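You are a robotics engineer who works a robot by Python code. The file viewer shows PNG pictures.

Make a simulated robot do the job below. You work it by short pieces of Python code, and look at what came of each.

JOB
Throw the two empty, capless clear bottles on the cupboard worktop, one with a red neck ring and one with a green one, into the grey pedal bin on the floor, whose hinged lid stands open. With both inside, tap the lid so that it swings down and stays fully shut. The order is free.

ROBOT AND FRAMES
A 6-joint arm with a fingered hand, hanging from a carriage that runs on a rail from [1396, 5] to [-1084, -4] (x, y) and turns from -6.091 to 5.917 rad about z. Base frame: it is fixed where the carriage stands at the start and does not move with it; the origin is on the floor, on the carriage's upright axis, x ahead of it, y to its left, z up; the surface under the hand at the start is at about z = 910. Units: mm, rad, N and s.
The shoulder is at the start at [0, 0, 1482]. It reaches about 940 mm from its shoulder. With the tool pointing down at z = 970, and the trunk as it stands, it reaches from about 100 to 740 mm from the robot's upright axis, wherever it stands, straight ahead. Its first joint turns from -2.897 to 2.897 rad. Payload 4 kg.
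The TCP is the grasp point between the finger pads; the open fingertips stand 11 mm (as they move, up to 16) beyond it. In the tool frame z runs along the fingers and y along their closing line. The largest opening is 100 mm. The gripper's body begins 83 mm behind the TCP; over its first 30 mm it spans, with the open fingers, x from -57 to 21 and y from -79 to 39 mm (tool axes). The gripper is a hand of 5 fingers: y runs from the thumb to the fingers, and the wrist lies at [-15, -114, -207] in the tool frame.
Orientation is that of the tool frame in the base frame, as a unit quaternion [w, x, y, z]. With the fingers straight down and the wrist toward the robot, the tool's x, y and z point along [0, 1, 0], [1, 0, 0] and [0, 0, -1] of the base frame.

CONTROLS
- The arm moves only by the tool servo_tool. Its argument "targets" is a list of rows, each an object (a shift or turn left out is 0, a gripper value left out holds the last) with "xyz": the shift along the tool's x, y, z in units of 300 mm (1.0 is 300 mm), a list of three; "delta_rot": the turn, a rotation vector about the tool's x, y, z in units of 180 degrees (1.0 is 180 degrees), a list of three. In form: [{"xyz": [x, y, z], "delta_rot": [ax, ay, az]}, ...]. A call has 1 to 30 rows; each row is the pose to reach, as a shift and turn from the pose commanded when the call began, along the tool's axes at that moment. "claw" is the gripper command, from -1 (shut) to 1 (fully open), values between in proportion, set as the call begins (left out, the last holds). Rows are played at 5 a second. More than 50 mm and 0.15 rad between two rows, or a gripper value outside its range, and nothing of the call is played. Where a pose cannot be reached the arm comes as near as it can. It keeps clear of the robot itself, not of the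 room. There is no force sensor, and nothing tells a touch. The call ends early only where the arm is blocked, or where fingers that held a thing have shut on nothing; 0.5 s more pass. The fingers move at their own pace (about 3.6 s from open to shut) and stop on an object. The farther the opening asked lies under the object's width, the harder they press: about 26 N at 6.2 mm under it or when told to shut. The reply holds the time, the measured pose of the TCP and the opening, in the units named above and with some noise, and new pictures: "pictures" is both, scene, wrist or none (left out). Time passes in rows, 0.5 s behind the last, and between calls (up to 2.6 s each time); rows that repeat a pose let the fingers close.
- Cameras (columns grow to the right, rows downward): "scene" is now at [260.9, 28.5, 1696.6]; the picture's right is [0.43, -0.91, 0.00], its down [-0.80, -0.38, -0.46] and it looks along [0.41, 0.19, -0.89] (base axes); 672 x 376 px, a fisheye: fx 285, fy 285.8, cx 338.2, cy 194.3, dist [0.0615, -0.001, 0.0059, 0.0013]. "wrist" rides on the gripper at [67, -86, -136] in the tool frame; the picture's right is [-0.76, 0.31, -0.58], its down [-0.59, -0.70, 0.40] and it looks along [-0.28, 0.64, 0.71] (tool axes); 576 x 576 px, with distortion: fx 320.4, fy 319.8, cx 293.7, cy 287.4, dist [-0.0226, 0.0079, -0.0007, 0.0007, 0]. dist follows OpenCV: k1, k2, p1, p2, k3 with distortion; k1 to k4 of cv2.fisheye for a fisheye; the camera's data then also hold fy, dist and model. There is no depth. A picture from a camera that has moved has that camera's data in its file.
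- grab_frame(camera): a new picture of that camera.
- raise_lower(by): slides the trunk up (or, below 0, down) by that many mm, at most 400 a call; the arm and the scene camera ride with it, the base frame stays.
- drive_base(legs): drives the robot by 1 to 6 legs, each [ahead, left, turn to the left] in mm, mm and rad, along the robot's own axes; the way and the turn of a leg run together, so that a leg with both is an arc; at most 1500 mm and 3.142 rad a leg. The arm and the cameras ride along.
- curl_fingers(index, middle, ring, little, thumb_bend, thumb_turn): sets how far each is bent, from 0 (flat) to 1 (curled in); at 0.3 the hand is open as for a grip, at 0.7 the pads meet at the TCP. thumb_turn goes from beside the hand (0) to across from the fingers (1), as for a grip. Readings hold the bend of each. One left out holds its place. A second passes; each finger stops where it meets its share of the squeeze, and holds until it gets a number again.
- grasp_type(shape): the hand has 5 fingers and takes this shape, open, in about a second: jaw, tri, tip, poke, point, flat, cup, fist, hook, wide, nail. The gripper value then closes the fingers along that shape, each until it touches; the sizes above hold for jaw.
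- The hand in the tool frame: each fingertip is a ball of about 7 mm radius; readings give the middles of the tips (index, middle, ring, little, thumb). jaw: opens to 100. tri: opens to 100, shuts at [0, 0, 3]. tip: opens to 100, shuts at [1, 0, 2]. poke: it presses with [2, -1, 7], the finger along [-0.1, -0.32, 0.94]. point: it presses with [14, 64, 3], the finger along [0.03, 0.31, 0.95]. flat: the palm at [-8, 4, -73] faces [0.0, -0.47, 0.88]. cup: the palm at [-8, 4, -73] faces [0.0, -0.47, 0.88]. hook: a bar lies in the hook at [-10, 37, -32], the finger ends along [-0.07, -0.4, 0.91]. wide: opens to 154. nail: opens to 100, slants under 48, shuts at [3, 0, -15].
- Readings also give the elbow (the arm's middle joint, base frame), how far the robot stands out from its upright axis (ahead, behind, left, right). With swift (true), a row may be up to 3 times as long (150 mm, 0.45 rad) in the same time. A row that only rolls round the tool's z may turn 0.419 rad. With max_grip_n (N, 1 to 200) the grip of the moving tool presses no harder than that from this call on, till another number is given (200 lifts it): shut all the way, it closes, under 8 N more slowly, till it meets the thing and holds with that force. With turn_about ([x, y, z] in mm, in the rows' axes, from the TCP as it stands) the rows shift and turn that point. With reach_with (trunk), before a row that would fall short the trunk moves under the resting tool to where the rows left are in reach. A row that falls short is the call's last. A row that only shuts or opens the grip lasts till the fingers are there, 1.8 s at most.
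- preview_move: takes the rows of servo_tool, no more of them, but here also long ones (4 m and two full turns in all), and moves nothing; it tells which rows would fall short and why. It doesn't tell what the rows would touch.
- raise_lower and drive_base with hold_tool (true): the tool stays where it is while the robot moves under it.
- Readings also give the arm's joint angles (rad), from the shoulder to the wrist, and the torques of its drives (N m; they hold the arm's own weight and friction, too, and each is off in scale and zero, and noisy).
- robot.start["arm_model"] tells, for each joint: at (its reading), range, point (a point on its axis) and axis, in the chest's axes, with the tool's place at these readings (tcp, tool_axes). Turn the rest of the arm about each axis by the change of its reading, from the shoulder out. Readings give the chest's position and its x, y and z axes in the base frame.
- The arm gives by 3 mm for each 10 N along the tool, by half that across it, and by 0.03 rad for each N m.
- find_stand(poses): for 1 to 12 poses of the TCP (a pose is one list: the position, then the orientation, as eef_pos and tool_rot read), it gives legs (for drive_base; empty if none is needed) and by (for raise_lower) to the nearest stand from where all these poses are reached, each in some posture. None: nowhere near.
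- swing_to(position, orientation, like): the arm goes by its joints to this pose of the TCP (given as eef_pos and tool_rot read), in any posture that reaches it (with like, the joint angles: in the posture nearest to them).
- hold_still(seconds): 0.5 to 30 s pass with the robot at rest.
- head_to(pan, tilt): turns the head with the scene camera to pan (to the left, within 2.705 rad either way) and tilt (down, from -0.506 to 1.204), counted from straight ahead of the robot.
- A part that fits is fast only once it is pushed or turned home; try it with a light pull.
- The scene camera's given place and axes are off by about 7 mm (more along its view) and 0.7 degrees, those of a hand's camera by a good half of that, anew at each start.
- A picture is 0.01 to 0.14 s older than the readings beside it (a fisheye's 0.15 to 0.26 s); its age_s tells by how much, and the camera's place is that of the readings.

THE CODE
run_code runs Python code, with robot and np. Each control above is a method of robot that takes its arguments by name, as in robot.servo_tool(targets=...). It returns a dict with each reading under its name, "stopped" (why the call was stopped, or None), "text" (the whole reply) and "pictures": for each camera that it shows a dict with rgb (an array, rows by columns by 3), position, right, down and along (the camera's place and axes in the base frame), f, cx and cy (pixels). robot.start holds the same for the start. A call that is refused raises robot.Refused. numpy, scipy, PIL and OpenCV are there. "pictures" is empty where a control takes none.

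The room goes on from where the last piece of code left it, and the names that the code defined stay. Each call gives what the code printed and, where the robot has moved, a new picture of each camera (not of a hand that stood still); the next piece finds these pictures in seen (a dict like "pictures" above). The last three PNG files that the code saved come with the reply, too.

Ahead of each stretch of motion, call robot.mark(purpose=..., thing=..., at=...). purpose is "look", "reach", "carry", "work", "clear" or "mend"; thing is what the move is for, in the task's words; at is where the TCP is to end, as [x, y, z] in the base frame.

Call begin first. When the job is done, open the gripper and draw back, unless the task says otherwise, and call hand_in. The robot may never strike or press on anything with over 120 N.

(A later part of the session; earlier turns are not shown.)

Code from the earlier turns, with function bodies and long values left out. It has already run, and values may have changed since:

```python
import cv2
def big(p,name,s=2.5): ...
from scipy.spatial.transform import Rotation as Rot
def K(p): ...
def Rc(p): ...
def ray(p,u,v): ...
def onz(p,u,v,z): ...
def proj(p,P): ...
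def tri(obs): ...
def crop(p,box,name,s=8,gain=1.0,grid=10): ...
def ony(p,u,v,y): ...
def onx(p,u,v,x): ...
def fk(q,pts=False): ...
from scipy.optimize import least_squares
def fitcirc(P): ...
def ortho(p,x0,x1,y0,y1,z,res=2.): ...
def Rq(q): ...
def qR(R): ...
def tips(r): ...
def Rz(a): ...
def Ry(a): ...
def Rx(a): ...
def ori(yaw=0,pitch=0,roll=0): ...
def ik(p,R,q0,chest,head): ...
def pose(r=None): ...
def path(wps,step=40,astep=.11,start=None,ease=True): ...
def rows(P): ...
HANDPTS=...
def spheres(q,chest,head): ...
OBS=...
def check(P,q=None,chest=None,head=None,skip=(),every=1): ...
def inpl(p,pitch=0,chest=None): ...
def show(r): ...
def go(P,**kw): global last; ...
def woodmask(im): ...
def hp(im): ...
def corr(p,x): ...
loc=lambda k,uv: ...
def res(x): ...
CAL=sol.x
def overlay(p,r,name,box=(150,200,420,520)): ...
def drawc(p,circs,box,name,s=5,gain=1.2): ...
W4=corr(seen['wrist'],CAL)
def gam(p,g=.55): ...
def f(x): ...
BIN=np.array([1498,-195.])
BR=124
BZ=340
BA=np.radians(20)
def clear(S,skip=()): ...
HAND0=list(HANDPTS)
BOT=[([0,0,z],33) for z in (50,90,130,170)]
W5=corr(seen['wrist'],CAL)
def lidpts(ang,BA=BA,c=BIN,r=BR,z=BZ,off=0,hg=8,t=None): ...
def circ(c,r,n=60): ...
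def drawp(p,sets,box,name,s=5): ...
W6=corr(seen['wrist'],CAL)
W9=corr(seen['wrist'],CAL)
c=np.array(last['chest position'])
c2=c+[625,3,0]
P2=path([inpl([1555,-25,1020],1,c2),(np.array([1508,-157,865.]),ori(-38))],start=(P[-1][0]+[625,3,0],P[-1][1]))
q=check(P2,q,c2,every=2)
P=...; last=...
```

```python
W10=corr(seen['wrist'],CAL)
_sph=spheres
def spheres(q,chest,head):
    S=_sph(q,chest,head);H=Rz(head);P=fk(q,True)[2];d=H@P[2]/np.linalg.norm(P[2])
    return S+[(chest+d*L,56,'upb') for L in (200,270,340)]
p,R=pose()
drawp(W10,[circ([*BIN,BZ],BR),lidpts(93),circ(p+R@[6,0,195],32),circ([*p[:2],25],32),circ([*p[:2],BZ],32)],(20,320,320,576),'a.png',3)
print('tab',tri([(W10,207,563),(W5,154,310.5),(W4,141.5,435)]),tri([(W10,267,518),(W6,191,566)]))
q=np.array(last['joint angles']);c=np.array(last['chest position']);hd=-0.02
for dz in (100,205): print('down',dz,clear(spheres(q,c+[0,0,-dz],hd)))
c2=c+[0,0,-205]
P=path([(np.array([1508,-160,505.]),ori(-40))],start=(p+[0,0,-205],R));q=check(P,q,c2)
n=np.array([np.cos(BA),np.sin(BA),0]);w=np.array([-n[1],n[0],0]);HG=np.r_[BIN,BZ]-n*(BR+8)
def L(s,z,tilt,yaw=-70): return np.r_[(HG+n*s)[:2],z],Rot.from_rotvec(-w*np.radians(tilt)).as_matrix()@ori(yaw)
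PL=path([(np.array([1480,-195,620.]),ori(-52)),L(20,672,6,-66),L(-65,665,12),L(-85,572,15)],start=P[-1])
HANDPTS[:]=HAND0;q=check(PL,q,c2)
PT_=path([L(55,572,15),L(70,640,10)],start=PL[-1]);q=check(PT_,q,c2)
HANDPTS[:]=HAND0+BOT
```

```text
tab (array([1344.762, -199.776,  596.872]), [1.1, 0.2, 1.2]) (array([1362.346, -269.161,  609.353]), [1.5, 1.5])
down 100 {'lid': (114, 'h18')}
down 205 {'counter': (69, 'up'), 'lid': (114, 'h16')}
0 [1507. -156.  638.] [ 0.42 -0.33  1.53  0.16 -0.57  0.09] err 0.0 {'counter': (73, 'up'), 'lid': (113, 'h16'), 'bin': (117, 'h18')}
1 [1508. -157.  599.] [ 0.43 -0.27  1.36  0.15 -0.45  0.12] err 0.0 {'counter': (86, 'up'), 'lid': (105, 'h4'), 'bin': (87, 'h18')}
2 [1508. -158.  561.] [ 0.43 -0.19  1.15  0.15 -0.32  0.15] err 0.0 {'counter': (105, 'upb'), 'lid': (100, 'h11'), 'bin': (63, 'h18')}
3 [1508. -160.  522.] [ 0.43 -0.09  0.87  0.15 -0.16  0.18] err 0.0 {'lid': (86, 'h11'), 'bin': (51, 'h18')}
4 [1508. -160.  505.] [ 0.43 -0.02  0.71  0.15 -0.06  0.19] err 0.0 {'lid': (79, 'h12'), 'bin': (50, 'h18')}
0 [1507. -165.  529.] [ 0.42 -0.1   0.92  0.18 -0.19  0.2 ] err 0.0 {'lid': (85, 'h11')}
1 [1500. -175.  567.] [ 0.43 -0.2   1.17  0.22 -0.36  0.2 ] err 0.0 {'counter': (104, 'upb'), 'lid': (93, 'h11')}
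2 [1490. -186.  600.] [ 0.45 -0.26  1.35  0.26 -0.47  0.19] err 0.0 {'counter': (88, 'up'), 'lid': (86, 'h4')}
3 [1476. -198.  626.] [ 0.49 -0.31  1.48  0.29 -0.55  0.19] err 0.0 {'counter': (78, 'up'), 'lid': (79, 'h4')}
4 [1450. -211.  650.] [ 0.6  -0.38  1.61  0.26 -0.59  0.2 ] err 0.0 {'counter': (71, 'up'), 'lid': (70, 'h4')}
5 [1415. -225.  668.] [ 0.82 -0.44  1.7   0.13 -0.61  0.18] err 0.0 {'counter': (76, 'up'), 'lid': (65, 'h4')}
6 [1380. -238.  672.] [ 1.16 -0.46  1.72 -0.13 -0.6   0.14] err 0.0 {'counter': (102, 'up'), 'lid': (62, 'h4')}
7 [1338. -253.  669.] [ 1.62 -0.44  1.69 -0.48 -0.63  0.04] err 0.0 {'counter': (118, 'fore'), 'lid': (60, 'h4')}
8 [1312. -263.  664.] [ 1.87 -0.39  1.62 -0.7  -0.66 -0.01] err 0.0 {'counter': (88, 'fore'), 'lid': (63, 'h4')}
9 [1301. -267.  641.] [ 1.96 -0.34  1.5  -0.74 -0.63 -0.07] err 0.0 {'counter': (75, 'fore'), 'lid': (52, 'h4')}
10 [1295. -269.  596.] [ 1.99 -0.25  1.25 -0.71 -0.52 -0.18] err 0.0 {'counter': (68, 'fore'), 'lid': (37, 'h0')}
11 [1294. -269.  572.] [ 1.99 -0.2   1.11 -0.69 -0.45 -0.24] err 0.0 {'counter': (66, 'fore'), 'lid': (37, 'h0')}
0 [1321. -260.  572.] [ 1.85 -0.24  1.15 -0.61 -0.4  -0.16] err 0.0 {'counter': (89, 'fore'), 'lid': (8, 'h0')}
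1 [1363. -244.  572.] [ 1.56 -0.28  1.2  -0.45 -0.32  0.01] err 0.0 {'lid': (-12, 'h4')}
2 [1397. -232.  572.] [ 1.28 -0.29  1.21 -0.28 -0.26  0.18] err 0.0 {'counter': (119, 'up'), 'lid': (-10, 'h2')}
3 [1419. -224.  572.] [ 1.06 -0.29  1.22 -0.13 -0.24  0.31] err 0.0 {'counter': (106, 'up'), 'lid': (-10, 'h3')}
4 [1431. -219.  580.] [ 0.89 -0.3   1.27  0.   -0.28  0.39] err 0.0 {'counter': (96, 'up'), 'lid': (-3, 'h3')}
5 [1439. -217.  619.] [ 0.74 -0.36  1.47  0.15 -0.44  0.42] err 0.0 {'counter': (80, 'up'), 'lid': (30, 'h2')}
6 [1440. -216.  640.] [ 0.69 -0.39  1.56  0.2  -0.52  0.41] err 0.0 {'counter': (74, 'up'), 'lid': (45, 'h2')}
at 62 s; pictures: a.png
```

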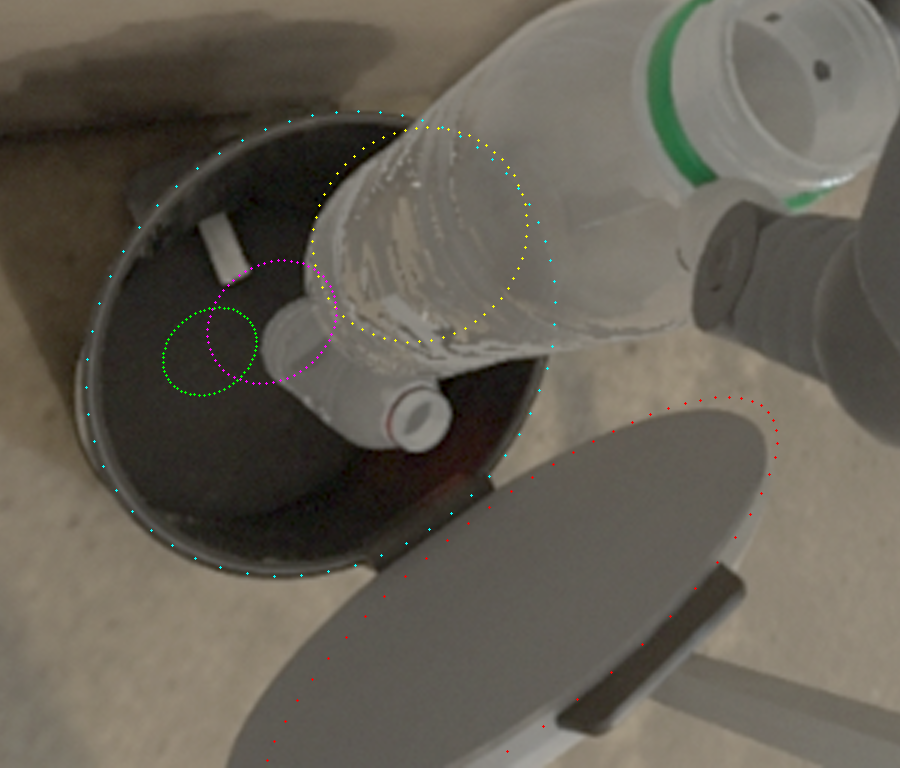

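```python
robot.mark(purpose="carry",thing="clear bottle with the green neck ring",at=[1508,-158,488])
last=robot.raise_lower(by=-205);show(last)
P=path([(np.array([1508,-158,488.]),ori(-40))]);check(P)
pv=robot.preview_move(targets=rows(P))['text'];print(pv)
if pv.startswith('every') and not last['stopped']:
    go(P)
    if not last['stopped']:
        robot.mark(purpose="clear",thing="clear bottle with the green neck ring",at=[1508,-158,488])
        last=robot.servo_tool(targets=[dict(xyz=[0,0,0])],claw=0.45);show(last)
```

```text
stopped
 None
 clock=64.9
 eef_pos=[1507.4, -155.6, 660.4]
 tool_rot=[-0.001, 0.899, 0.439, 0.0]
 grip_width=24.3
 bend=[0.61, 0.64, 1.0, 1.0, 0.57, 1.0]
 fingertips=[[9.0, 19.4, 4.0], [-7.1, 15.1, 3.9], [-22.7, -18.5, -55.0], [-32.5, -16.7, -63.2], [0.9, -24.6, 2.4]]
 joint angles=[0.424, -0.351, 0.0, 1.628, 0.162, -0.639, 0.077]
 robot x, y, heading=[1225.4, 2.5, -0.02]
 chest position=[1223.8, 4.7, 1358.7]
 elbow=[1141.1, 41.9, 998.0]
 stands out=[328.0, 160.0, 106.0, 217.0]
0 [1507. -156.  641.] [ 0.43 -0.33  1.55  0.16 -0.58  0.09] err 0.0 {'counter': (72, 'up'), 'lid': (113, 'h18')}
1 [1508. -156.  607.] [ 0.43 -0.28  1.39  0.15 -0.48  0.11] err 0.0 {'counter': (82, 'up'), 'lid': (106, 'h4'), 'bin': (92, 'h18')}
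2 [1508. -157.  572.] [ 0.42 -0.22  1.21  0.15 -0.36  0.14] err 0.0 {'counter': (98, 'up'), 'lid': (104, 'h4'), 'bin': (68, 'h18')}
3 [1508. -157.  538.] [ 0.42 -0.13  1.    0.15 -0.23  0.16] err 0.0 {'counter': (114, 'upb'), 'lid': (91, 'h11'), 'bin': (52, 'h18')}
4 [1508. -158.  504.] [ 0.42 -0.01  0.7   0.15 -0.06  0.2 ] err 0.0 {'lid': (79, 'h12'), 'bin': (48, 'h18')}
5 [1508. -158.  488.] [0.42 0.09 0.46 0.16 0.07 0.22] err 0.0 {'lid': (73, 'h12'), 'bin': (48, 'h18')}
every row is in reach
fingertips at the last pose, as now bent (base frame): [[1528.0, -164.0, 483.0], [1514.0, -174.0, 483.0], [1479.0, -164.0, 542.0], [1474.0, -172.0, 550.0], [1490.0, -142.0, 484.0]]
stopped
 None
 clock=66.5
 eef_pos=[1507.8, -159.8, 487.9]
 tool_rot=[0.001, 0.905, 0.424, 0.002]
 grip_width=24.3
 bend=[0.61, 0.64, 1.0, 1.0, 0.57, 1.0]
 fingertips=[[9.0, 19.4, 4.0], [-7.1, 15.1, 3.9], [-22.7, -18.5, -55.0], [-32.5, -16.7, -63.2], [0.9, -24.6, 2.4]]
 joint angles=[0.435, 0.115, 0.0, 0.41, 0.141, 0.112, 0.211]
 robot x, y, heading=[1225.4, 2.5, -0.02]
 chest position=[1224.2, 4.9, 1360.1]
 elbow=[1296.3, -30.2, 996.6]
 stands out=[328.0, 94.0, 94.0, 221.0]
stopped
 None
 clock=68.2
 eef_pos=[1507.6, -159.6, 487.8]
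 tool_rot=[0.0, 0.905, 0.424, 0.002]
 grip_width=72.1
 bend=[0.41, 0.41, 0.94, 0.96, 0.41, 0.99]
 fingertips=[[9.6, 42.4, 3.1], [-8.0, 42.7, 3.4], [-23.6, -16.7, -41.1], [-33.4, -16.0, -49.9], [-0.1, -44.2, 2.6]]
 joint angles=[0.435, 0.113, 0.0, 0.414, 0.141, 0.106, 0.209]
 robot x, y, heading=[1225.4, 2.5, -0.02]
 chest position=[1224.3, 4.9, 1360.1]
 elbow=[1299.0, -33.4, 992.3]
 stands out=[339.0, 94.0, 94.0, 221.0]
at 68 s; pictures: scene, wrist
```

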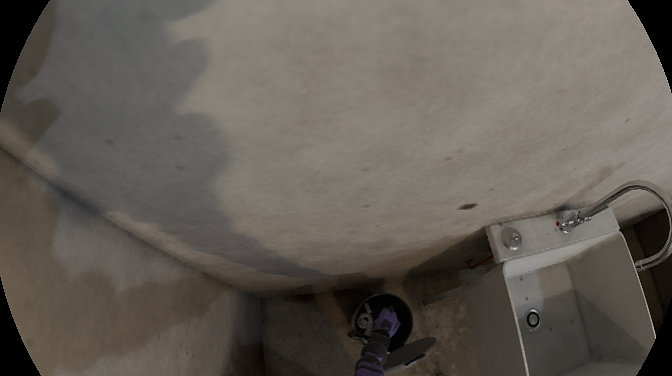

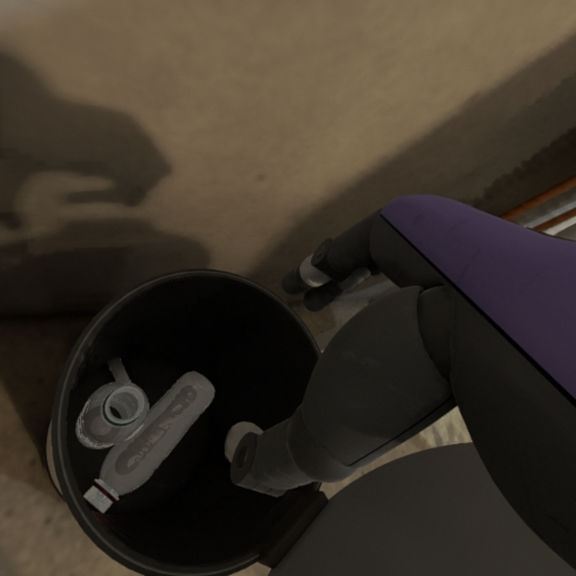

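```python
W11=corr(seen['wrist'],CAL);crop(gam(W11),(30,255,340,576),'a.png',3,grid=20)
print('green mouth',tri([(W11,124,405),(corr(seen['scene'],CAL),364.5,323.5)]))
HANDPTS[:]=HAND0
BA=np.radians(17);n=np.array([np.cos(BA),np.sin(BA),0]);w=np.array([-n[1],n[0],0]);HG=np.r_[BIN,BZ]-n*(BR+8)
PL=path([(np.array([1478,-192,615.]),ori(-53)),L(20,668,6,-67),L(-65,660,12,-73),L(-85,568,15,-73)])
q=check(PL)
pv=robot.preview_move(targets=rows(PL))['text'];print(pv)
if pv.startswith('every'):
    robot.mark(purpose="reach",thing="hinged lid of the grey pedal bin",at=[float(v) for v in PL[-1][0]])
    go(PL,claw=-0.45)
```

```text
green mouth (array([1504.671, -111.331,  361.476]), [1.8, 1.8])
0 [1507. -164.  512.] [ 0.43 -0.04  0.77  0.17 -0.1   0.21] err 0.0 {'lid': (77, 'h12')}
1 [1501. -172.  553.] [ 0.42 -0.16  1.08  0.22 -0.3   0.22] err 0.0 {'counter': (110, 'upb'), 'lid': (85, 'h11')}
2 [1490. -182.  588.] [ 0.43 -0.24  1.29  0.27 -0.43  0.21] err 0.0 {'counter': (93, 'up'), 'lid': (84, 'h4')}
3 [1477. -192.  616.] [ 0.45 -0.29  1.43  0.31 -0.52  0.22] err 0.0 {'counter': (80, 'up'), 'lid': (76, 'h4')}
4 [1454. -205.  642.] [ 0.54 -0.36  1.56  0.3  -0.57  0.22] err 0.0 {'counter': (71, 'up'), 'lid': (67, 'h4')}
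5 [1419. -218.  662.] [ 0.74 -0.43  1.67  0.19 -0.59  0.21] err 0.0 {'counter': (72, 'up'), 'lid': (60, 'h4')}
6 [1383. -231.  668.] [ 1.06 -0.47  1.71 -0.03 -0.58  0.17] err 0.0 {'counter': (93, 'up'), 'lid': (58, 'h4')}
7 [1340. -244.  665.] [ 1.54 -0.47  1.69 -0.39 -0.59  0.06] err 0.0 {'lid': (56, 'h4')}
8 [1310. -253.  660.] [ 1.85 -0.43  1.63 -0.63 -0.62 -0.  ] err 0.0 {'counter': (94, 'fore'), 'lid': (59, 'h4')}
9 [1298. -256.  638.] [ 1.96 -0.38  1.51 -0.69 -0.59 -0.07] err 0.0 {'counter': (81, 'fore'), 'lid': (49, 'h4')}
10 [1291. -258.  592.] [ 2.   -0.28  1.26 -0.68 -0.49 -0.18] err 0.0 {'counter': (72, 'fore'), 'lid': (36, 'h0')}
11 [1290. -258.  568.] [ 2.01 -0.23  1.11 -0.67 -0.42 -0.24] err 0.0 {'counter': (69, 'fore'), 'lid': (37, 'h0')}
every row is in reach
fingertips at the last pose, as now bent (base frame): [[1312.0, -294.0, 568.0], [1297.0, -299.0, 563.0], [1255.0, -249.0, 602.0], [1244.0, -253.0, 607.0], [1279.0, -214.0, 565.0]]
stopped
 None
 clock=72.7
 eef_pos=[1289.5, -257.3, 567.6]
 tool_rot=[-0.019, 0.981, 0.145, 0.128]
 grip_width=27.5
 bend=[0.6, 0.59, 0.94, 0.96, 0.59, 1.0]
 fingertips=[[9.6, 20.9, 4.1], [-9.8, 21.0, 4.1], [-23.9, -17.1, -41.3], [-33.1, -15.1, -49.2], [-0.4, -22.3, 2.7]]
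 joint angles=[2.026, -0.232, 0.0, 1.117, -0.67, -0.426, -0.255]
 robot x, y, heading=[1225.4, 2.5, -0.02]
 chest position=[1224.3, 4.9, 1360.1]
 elbow=[1247.5, 51.8, 989.4]
 stands out=[310.0, 110.0, 128.0, 320.0]
at 73 s; pictures: scene, wrist, a.png
```

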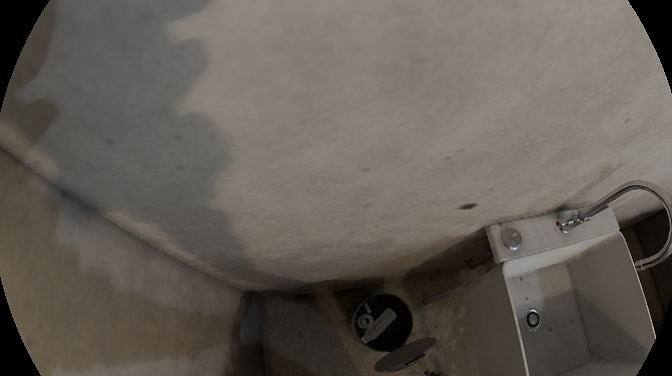

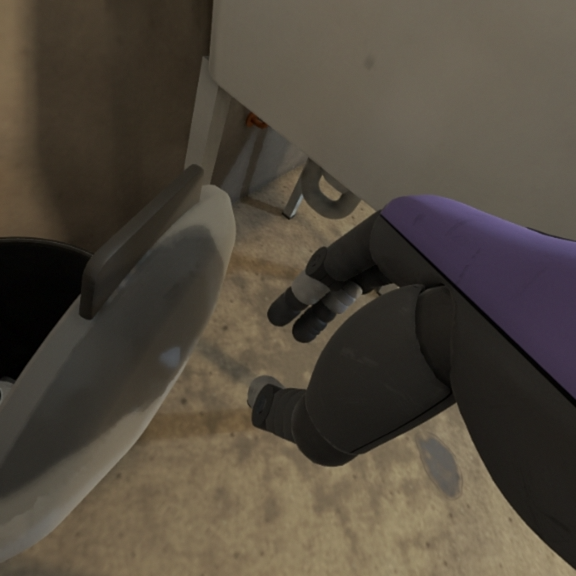

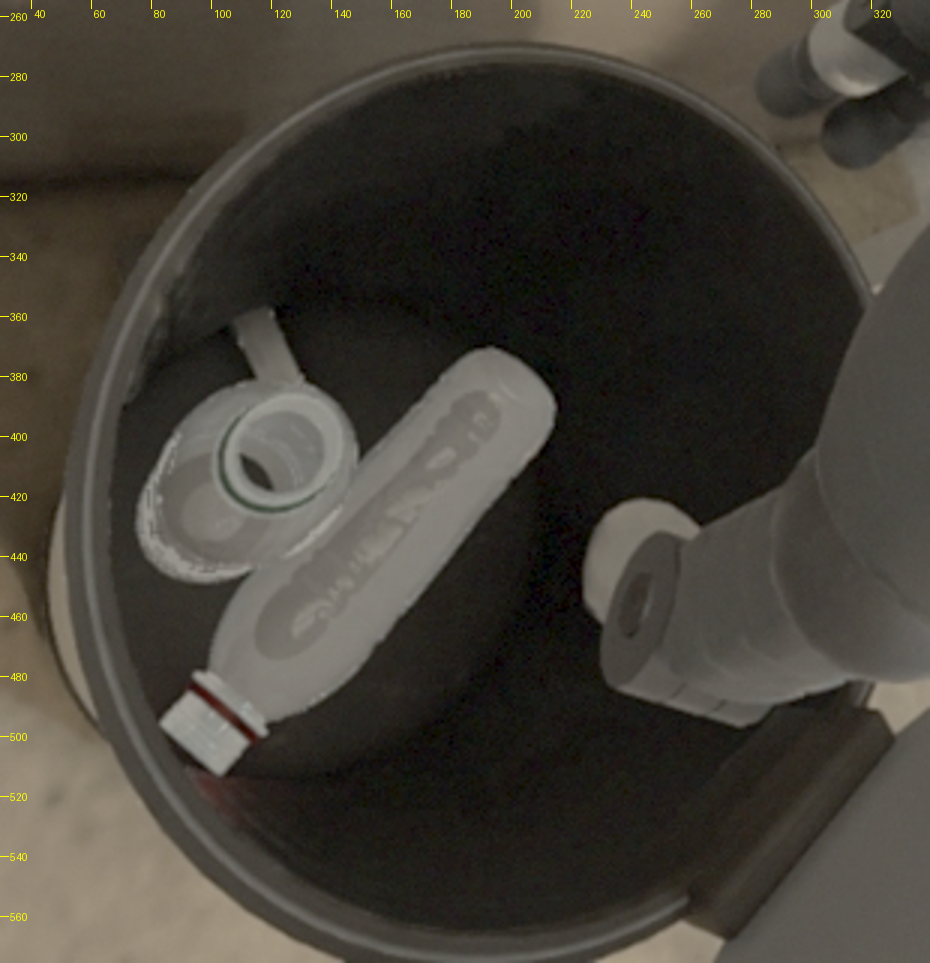

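```python
W12=corr(seen['wrist'],CAL)
mouth=[(126,386),(137,389),(143,400),(141,412),(132,420),(120,422),(109,417),(104.5,406),(108,395),(116,388)]
for z in (220,250,280,310,340,360): print(z,fitcirc([onz(W11,u,v,z) for u,v in mouth]))
print('red ends',[(z,round(float(np.linalg.norm(onz(W11,92,504,z)-onz(W11,205,380,z))))) for z in (50,80,120,160)])
crop(gam(W12),(0,340,70,430),'a.png',10)
for z in (220,250,280,310,340): print(z,proj(W12,onz(W11,124,404,z)))
drawp(W11,[circ([*BIN,BZ],BR)],(30,255,340,576),'b.png',3)
```

```text
220 (array([1519.304, -136.534,   18.778]), np.float64(0.6351444702158702))
250 (array([1516.668, -131.047,   17.354]), np.float64(0.5869649936534138))
280 (array([1514.032, -125.561,   15.929]), np.float64(0.5387855173132827))
310 (array([1511.396, -120.074,   14.505]), np.float64(0.4906060411695634))
340 (array([1508.76 , -114.587,   13.081]), np.float64(0.4424265647273309))
360 (array([1507.003, -110.929,   12.131]), np.float64(0.4103069137924429))
red ends [(50, 224), (80, 212), (120, 196), (160, 180)]
220 [[-23.884 396.713]]
250 [[-39.301 394.866]]
280 [[-57.373 392.727]]
310 [[-78.881 390.227]]
340 [[-104.976  387.27 ]]
at 73 s; pictures: a.png, b.png
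```

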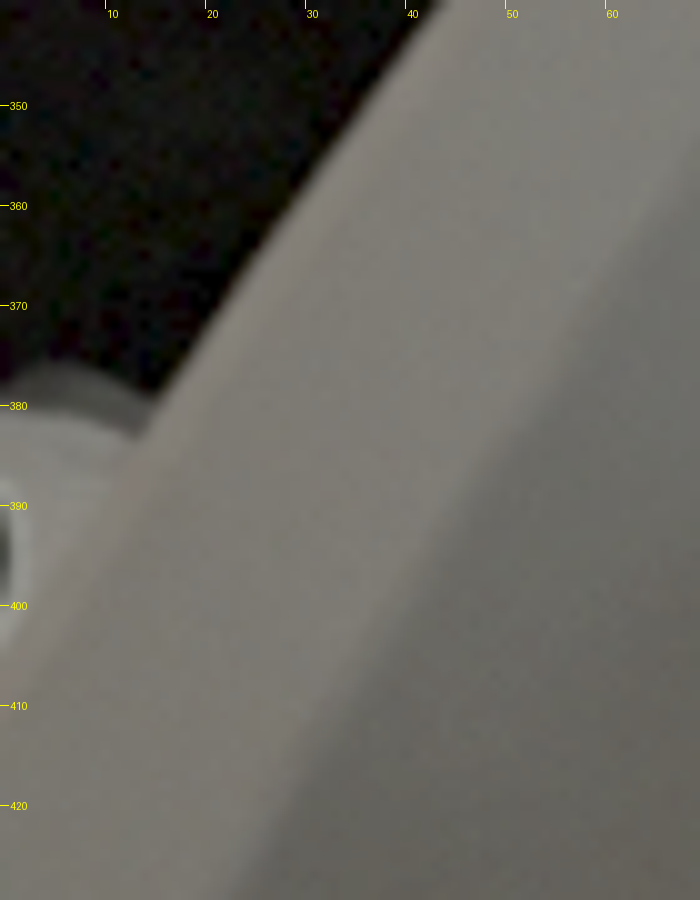

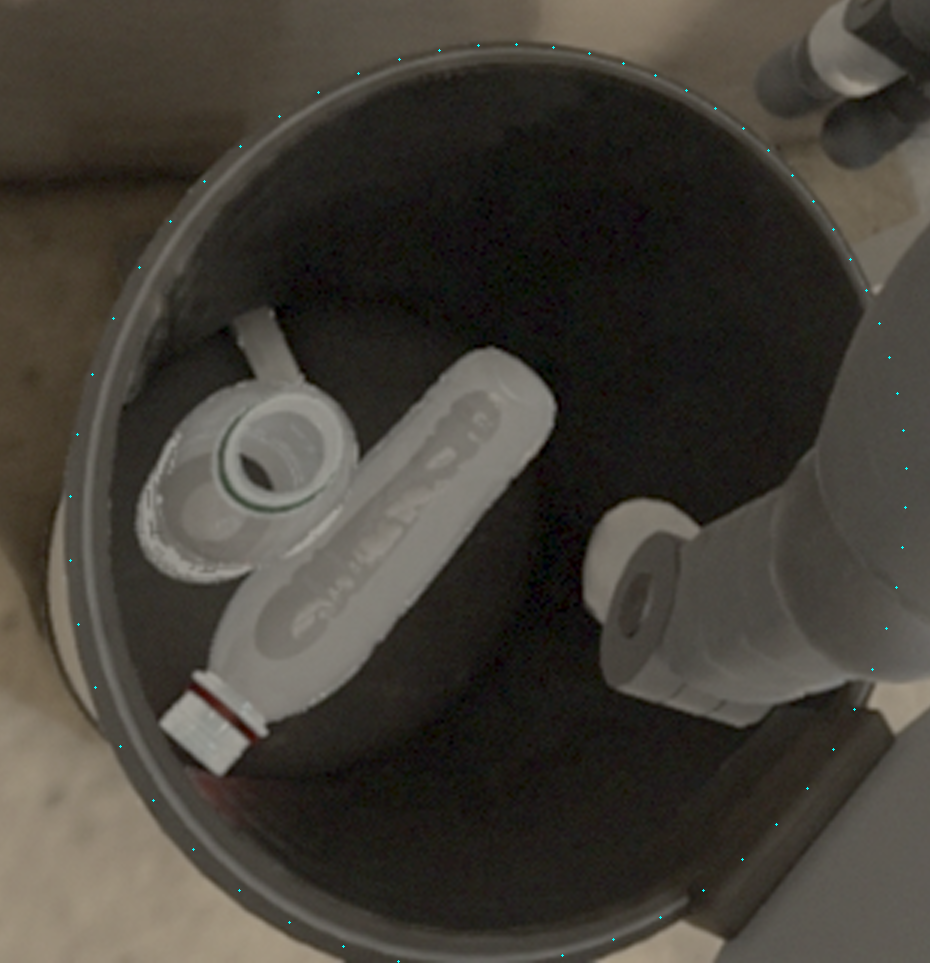

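```python
P=[L(s,568,15,-73) for s in (-60,-30,0,30,52)]
check(P)
robot.mark(purpose="work",thing="hinged lid of the grey pedal bin",at=[float(v) for v in P[-1][0]])
go(P)
```

```text
0 [1314. -251.  568.] [ 1.86 -0.26  1.15 -0.58 -0.37 -0.16] err 0.0 {'counter': (90, 'fore'), 'lid': (12, 'h0')}
1 [1343. -242.  568.] [ 1.64 -0.29  1.18 -0.45 -0.31 -0.03] err 0.0 {'counter': (115, 'fore'), 'lid': (-12, 'h4')}
2 [1372. -234.  568.] [ 1.38 -0.31  1.21 -0.29 -0.25  0.13] err 0.0 {'lid': (-12, 'h4')}
3 [1400. -225.  568.] [ 1.1  -0.3   1.21 -0.12 -0.23  0.31] err 0.0 {'counter': (107, 'up'), 'lid': (-10, 'h2')}
4 [1421. -218.  568.] [ 0.91 -0.29  1.21  0.01 -0.22  0.43] err 0.0 {'counter': (98, 'up'), 'lid': (-10, 'h3')}
stopped
 None
 clock=74.2
 eef_pos=[1422.5, -220.4, 567.1]
 tool_rot=[-0.019, 0.981, 0.145, 0.127]
 grip_width=28.3
 bend=[0.59, 0.59, 0.94, 0.96, 0.59, 1.0]
 fingertips=[[8.6, 20.2, 3.8], [-9.8, 21.0, 4.1], [-23.9, -17.1, -41.3], [-33.1, -15.1, -49.2], [-0.4, -22.3, 2.7]]
 joint angles=[0.894, -0.288, 0.0, 1.203, 0.024, -0.229, 0.435]
 robot x, y, heading=[1225.4, 2.5, -0.02]
 chest position=[1224.3, 4.9, 1360.1]
 elbow=[1184.2, 60.5, 994.5]
 stands out=[310.0, 124.0, 138.0, 280.0]
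at 75 s; pictures: scene, wrist
```

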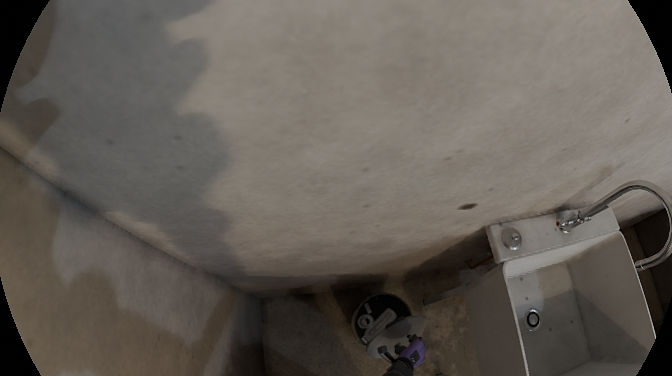

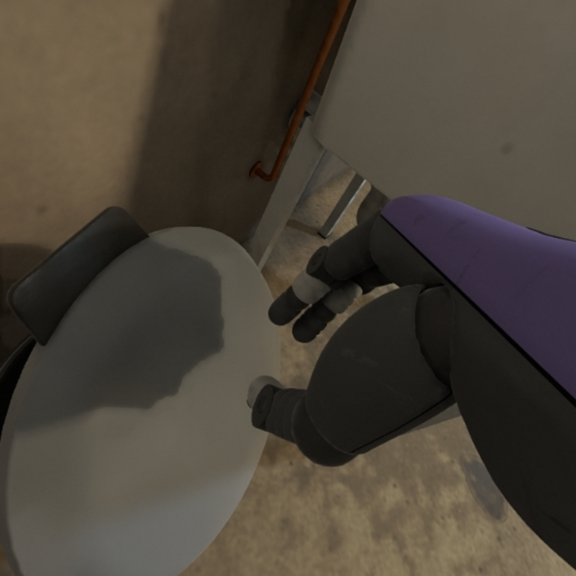

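```python
W13=corr(seen['wrist'],CAL)
drawp(W13,[circ([*BIN,BZ],BR),lidpts(65,BA,off=10),lidpts(55,BA,off=10)],(0,180,330,576),'a.png',2)
last=robot.hold_still(seconds=2);show(last)
```

```text
stopped
 None
 clock=77.4
 eef_pos=[1422.5, -220.4, 567.1]
 tool_rot=[-0.018, 0.981, 0.146, 0.127]
 grip_width=28.3
 bend=[0.59, 0.59, 0.94, 0.96, 0.59, 1.0]
 fingertips=[[8.6, 20.2, 3.8], [-9.8, 21.0, 4.1], [-23.9, -17.1, -41.3], [-33.1, -15.1, -49.2], [-0.4, -22.3, 2.7]]
 joint angles=[0.899, -0.288, 0.0, 1.203, 0.021, -0.227, 0.433]
 robot x, y, heading=[1225.4, 2.5, -0.02]
 chest position=[1224.3, 4.9, 1360.1]
 elbow=[1184.2, 60.5, 994.5]
 stands out=[310.0, 124.0, 138.0, 280.0]
at 77 s; pictures: scene, wrist, a.png
```

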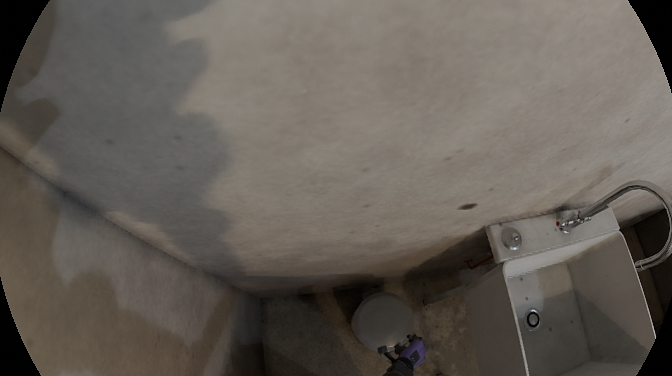

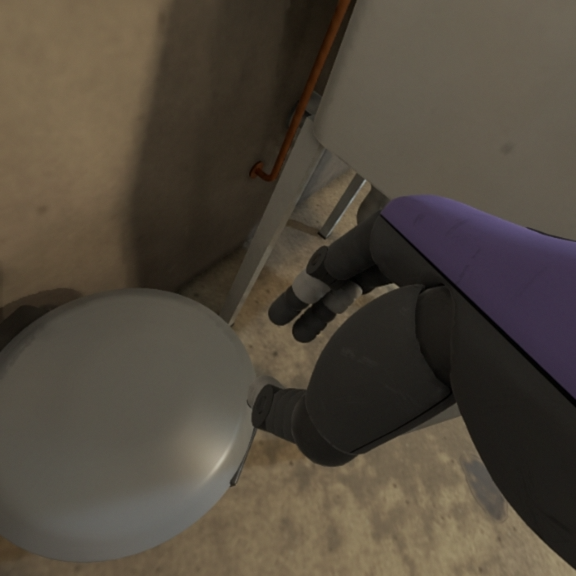

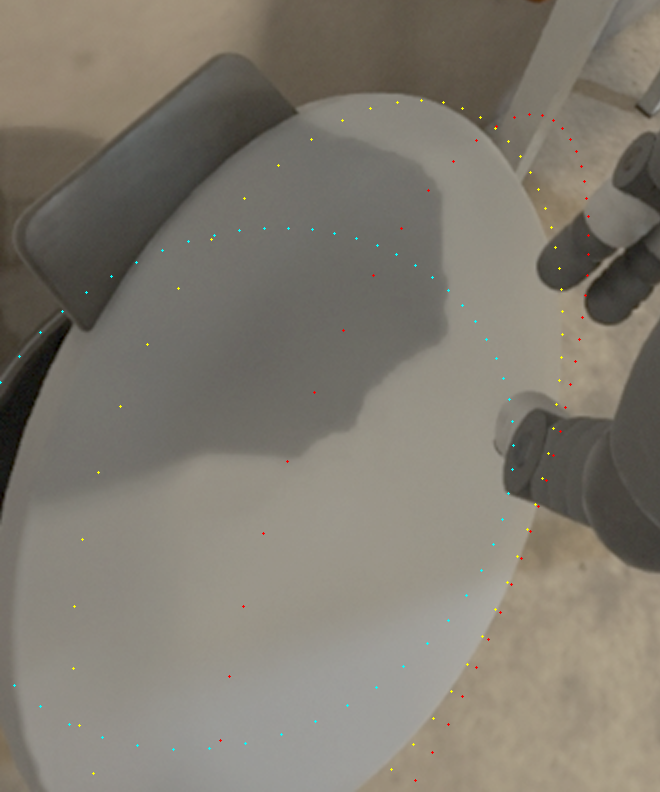

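```python
W14=corr(seen['wrist'],CAL)
drawp(W14,[circ([*BIN,BZ],BR),lidpts(0,BA,off=10),lidpts(5,BA,off=10)],(0,260,300,576),'a.png',3)
P=path([(np.array([1375,-235,720.]),ori(-48))]);q=check(P)
pv=robot.preview_move(targets=rows(P))['text'];print(pv)
cl=clear(spheres(q,np.array(last['chest position']),-0.02))
if pv.startswith('every') and cl.get('counter',(100,))[0]>45:
    robot.mark(purpose="clear",thing="grey pedal bin",at=[1375,-235,720])
    go(P,claw=1,pictures='both')
    W15=corr(last['pictures']['wrist'],CAL)
    drawp(W15,[circ([*BIN,BZ],BR),lidpts(0,BA,off=10),lidpts(5,BA,off=10)],(0,230,260,480),'b.png',4)
    crop(gam(W15),(0,230,260,480),'c.png',4,grid=20)
```

```text
0 [1417. -222.  584.] [ 0.96 -0.32  1.3  -0.03 -0.29  0.34] err 0.0 {'counter': (97, 'up'), 'lid': (-3, 'h3')}
1 [1408. -225.  614.] [ 1.06 -0.38  1.46 -0.11 -0.41  0.2 ] err 0.0 {'counter': (97, 'up'), 'lid': (14, 'h2')}
2 [1398. -228.  645.] [ 1.15 -0.42  1.6  -0.2  -0.52  0.08] err 0.0 {'counter': (103, 'up'), 'lid': (36, 'h4')}
3 [1389. -231.  676.] [ 1.25 -0.45  1.73 -0.3  -0.63 -0.02] err 0.0 {'counter': (111, 'up'), 'lid': (64, 'h4')}
4 [1379. -234.  706.] [ 1.35 -0.47  1.84 -0.42 -0.74 -0.1 ] err 0.0 {'lid': (94, 'h4')}
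5 [1375. -235.  720.] [ 1.39 -0.47  1.89 -0.48 -0.79 -0.12] err 0.0 {'lid': (108, 'h4')}
every row is in reach
fingertips at the last pose, as now bent (base frame): [[1395.0, -242.0, 717.0], [1382.0, -253.0, 717.0], [1346.0, -235.0, 762.0], [1340.0, -242.0, 770.0], [1360.0, -215.0, 718.0]]
stopped
 None
 clock=79.0
 eef_pos=[1372.9, -234.1, 720.3]
 tool_rot=[0.002, 0.933, 0.359, 0.002]
 grip_width=98.8
 bend=[0.3, 0.3, 0.94, 0.96, 0.28, 0.98]
 fingertips=[[7.7, 54.8, 0.1], [-8.3, 56.9, 3.5], [-23.9, -17.1, -41.3], [-33.1, -15.1, -49.2], [0.4, -57.7, 3.9]]
 joint angles=[1.421, -0.483, 0.0, 1.895, -0.513, -0.785, -0.122]
 robot x, y, heading=[1225.4, 2.5, -0.02]
 chest position=[1224.3, 4.8, 1360.1]
 elbow=[1205.6, 142.7, 1014.8]
 stands out=[310.0, 94.0, 204.0, 298.0]
at 79 s; pictures: scene, wrist, a.png, b.png, c.png
```

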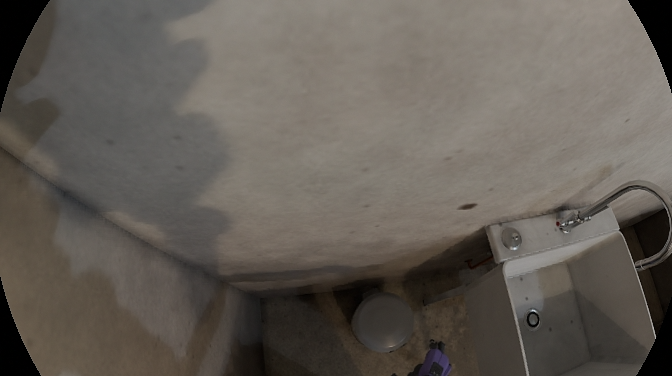

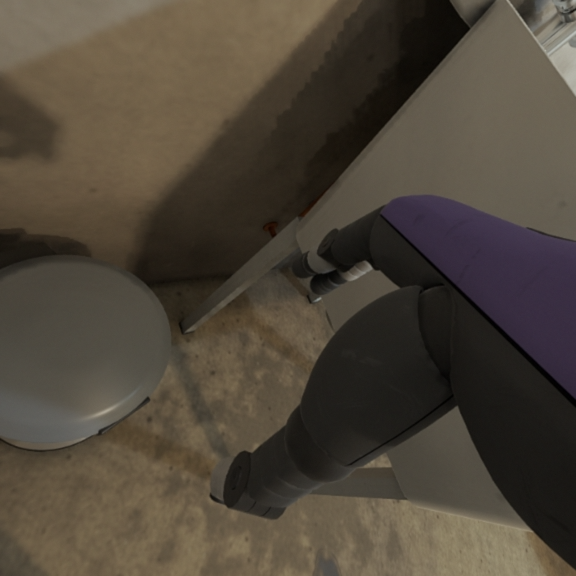

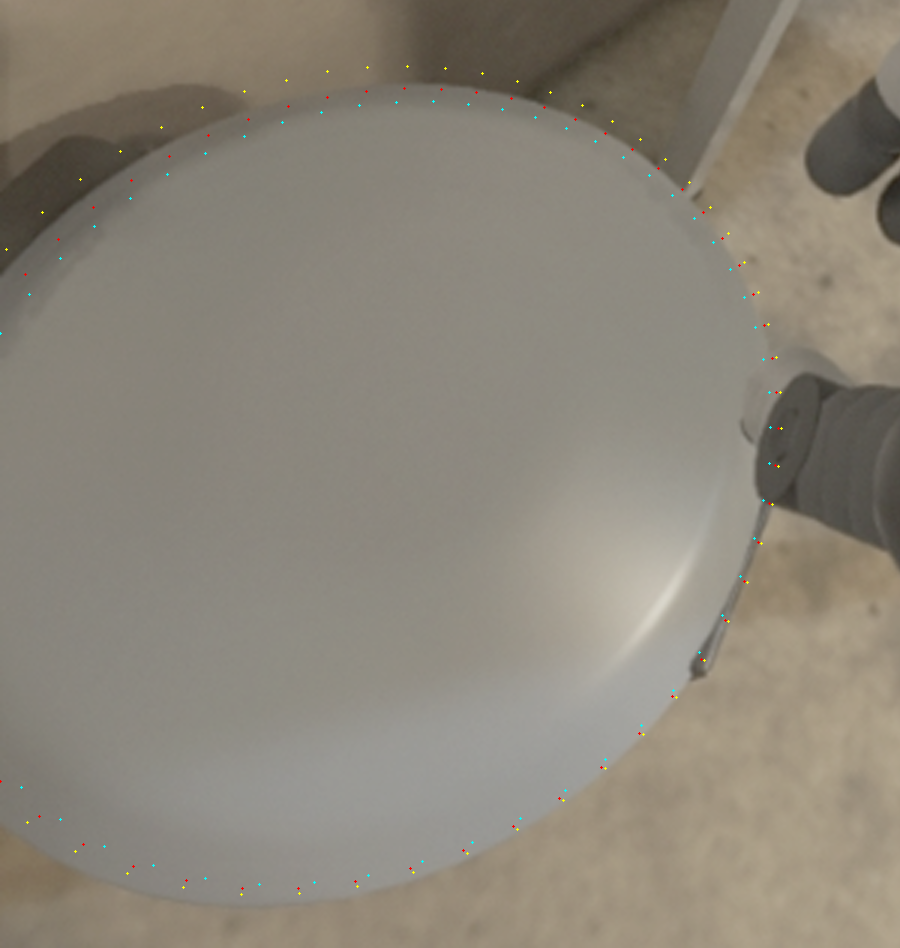

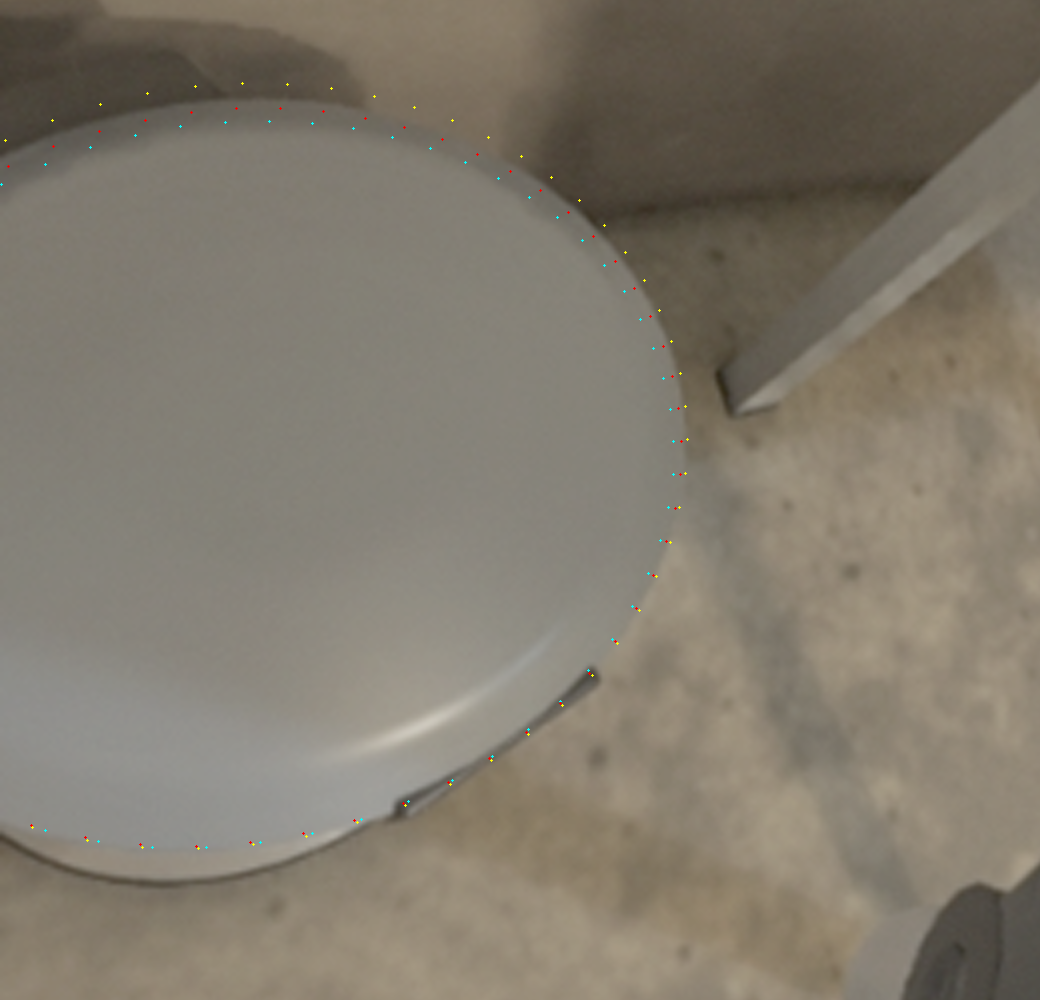

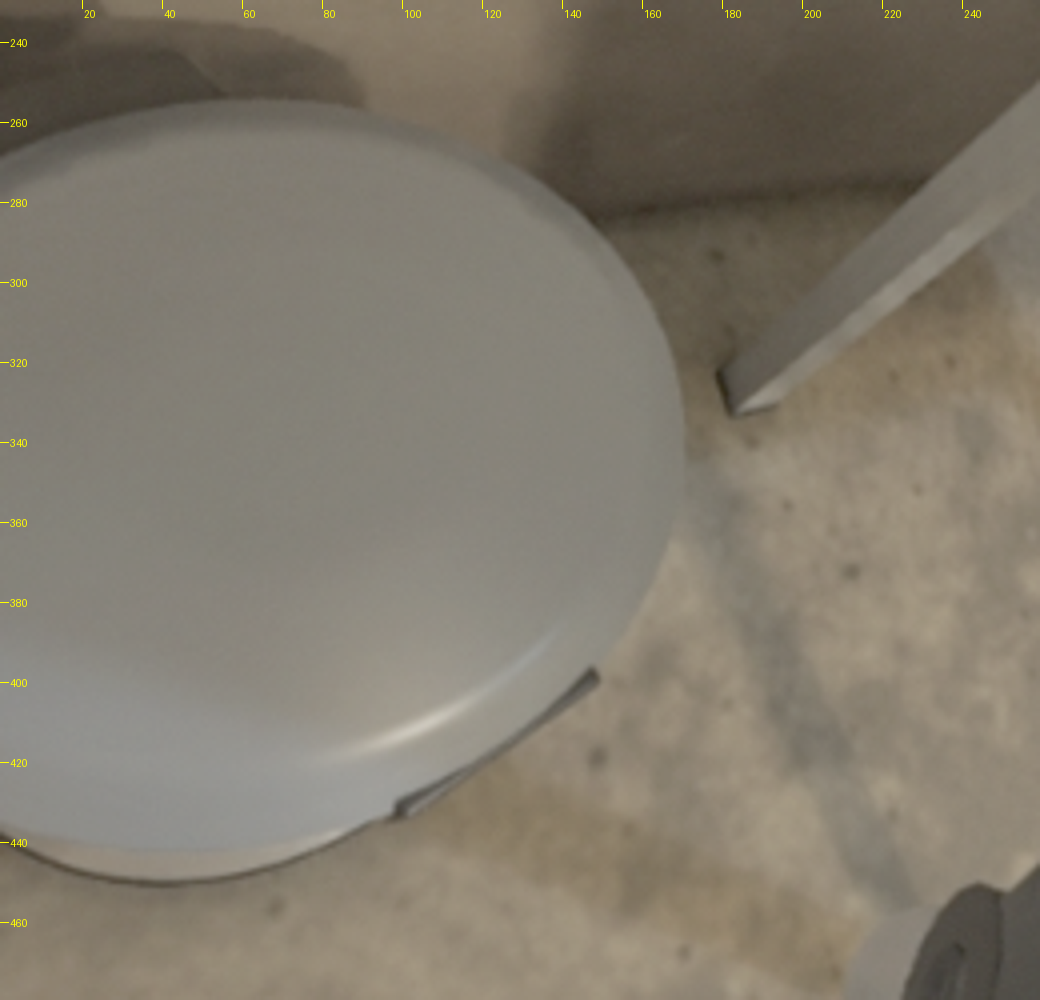

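```python
last=robot.hold_still(seconds=1)
W16=corr(robot.grab_frame(camera='wrist')['pictures']['wrist'],CAL);S16=corr(robot.grab_frame(camera='scene')['pictures']['scene'],CAL)
g=lambda p:cv2.cvtColor(gam(p)['rgb'],cv2.COLOR_RGB2GRAY).astype(np.float32)
for p in (W15,W16):
    a=cv2.GaussianBlur(g(p),(0,0),1);d=np.diff(a[248:260,55:75].mean(1));k=d.argmax();print('front edge row',248.5+k+.5*(d[k-1]-d[k+1])/(d[k-1]-2*d[k]+d[k+1]))
o15=[(0,268),(20,260),(60,254),(100,258.5),(130,271),(150,287),(165,313),(170.5,340),(165,368),(154,390),(80,438),(45,442.5),(10,438.5)]
o14=[(x/3-.5,260+y/3-.5) for x,y in [(0,277),(100,182),(250,108),(420,83),(560,105),(680,190),(760,330),(620,757),(450,865),(260,905),(100,882),(0,825)]]
def f(x):
    Pn=lidpts(x[0],BA,c=x[3:5],r=x[2],off=x[1],t=np.linspace(0,2*np.pi,1500));r=[]
    for p,o in ((W15,o15),(W14,o14)):
        uv=proj(p,Pn).astype(np.float32);r+=[cv2.pointPolygonTest(uv,(float(u),float(v)),True) for u,v in o]
    return np.r_[r,(x[3:5]-BIN)/1.5,(x[2]-124)/1.5]
s=least_squares(f,[1,14,124,*BIN],diff_step=[.1,.02,.002,.0002,.002]);print(s.x,np.sqrt(np.diag(np.linalg.inv(s.jac.T@s.jac))),np.abs(s.fun).max())
drawp(S16,[lidpts(0,BA,off=15)],(335,275,430,365),'a.png',9)
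```

```text
front edge row 254.51434453949332
front edge row 254.9568710923195
[   0.265   11.922  126.016 1499.474 -192.678] [0.85  3.266 0.904 0.824 0.42 ] 1.836844164297327
at 80 s; pictures: scene, wrist, a.png
```

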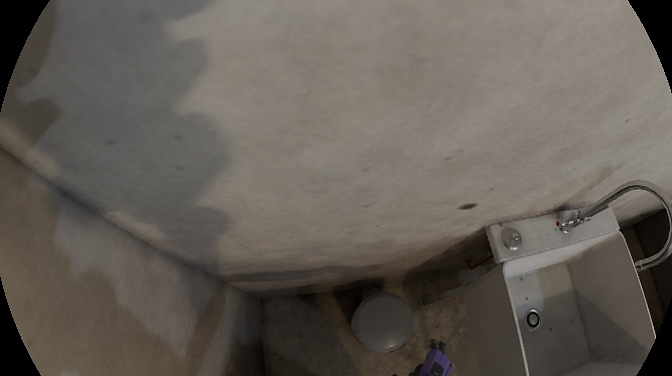

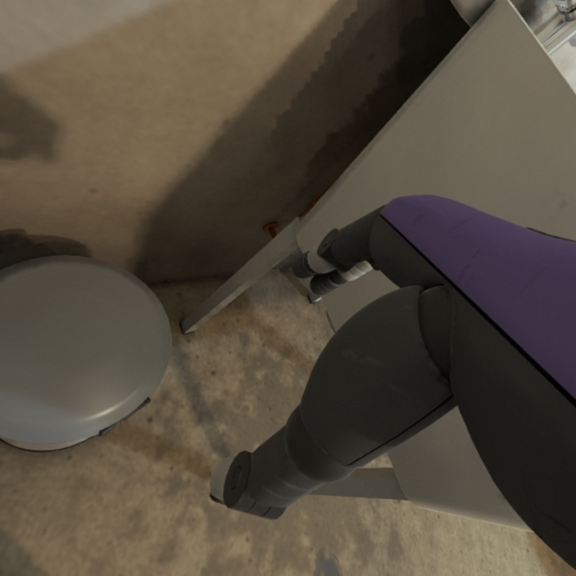

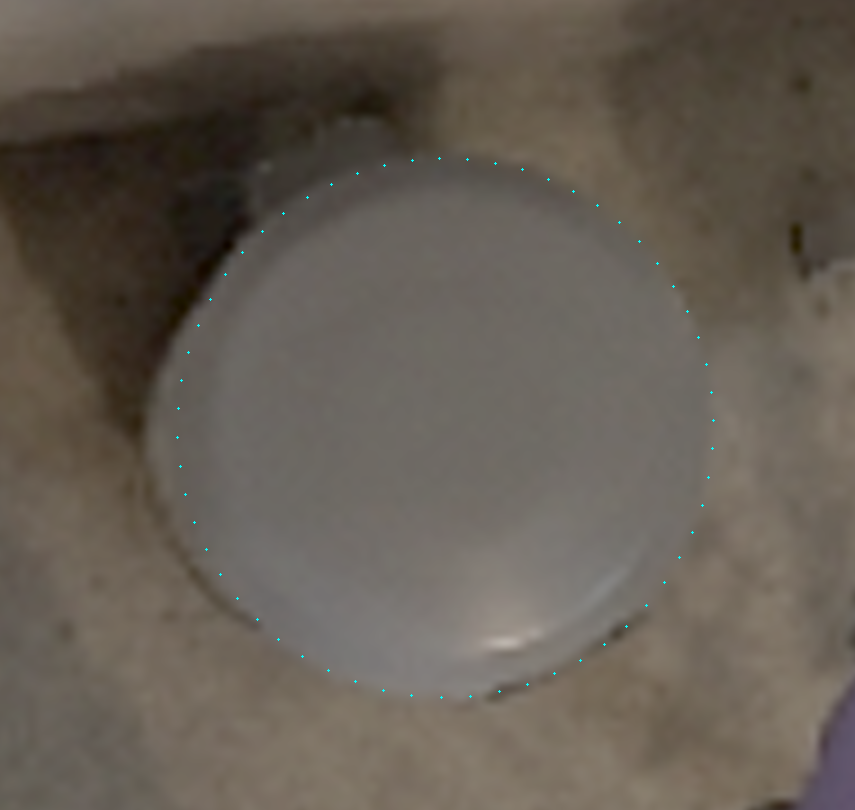

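Request:
hand_in()

```text
Handed in.
```

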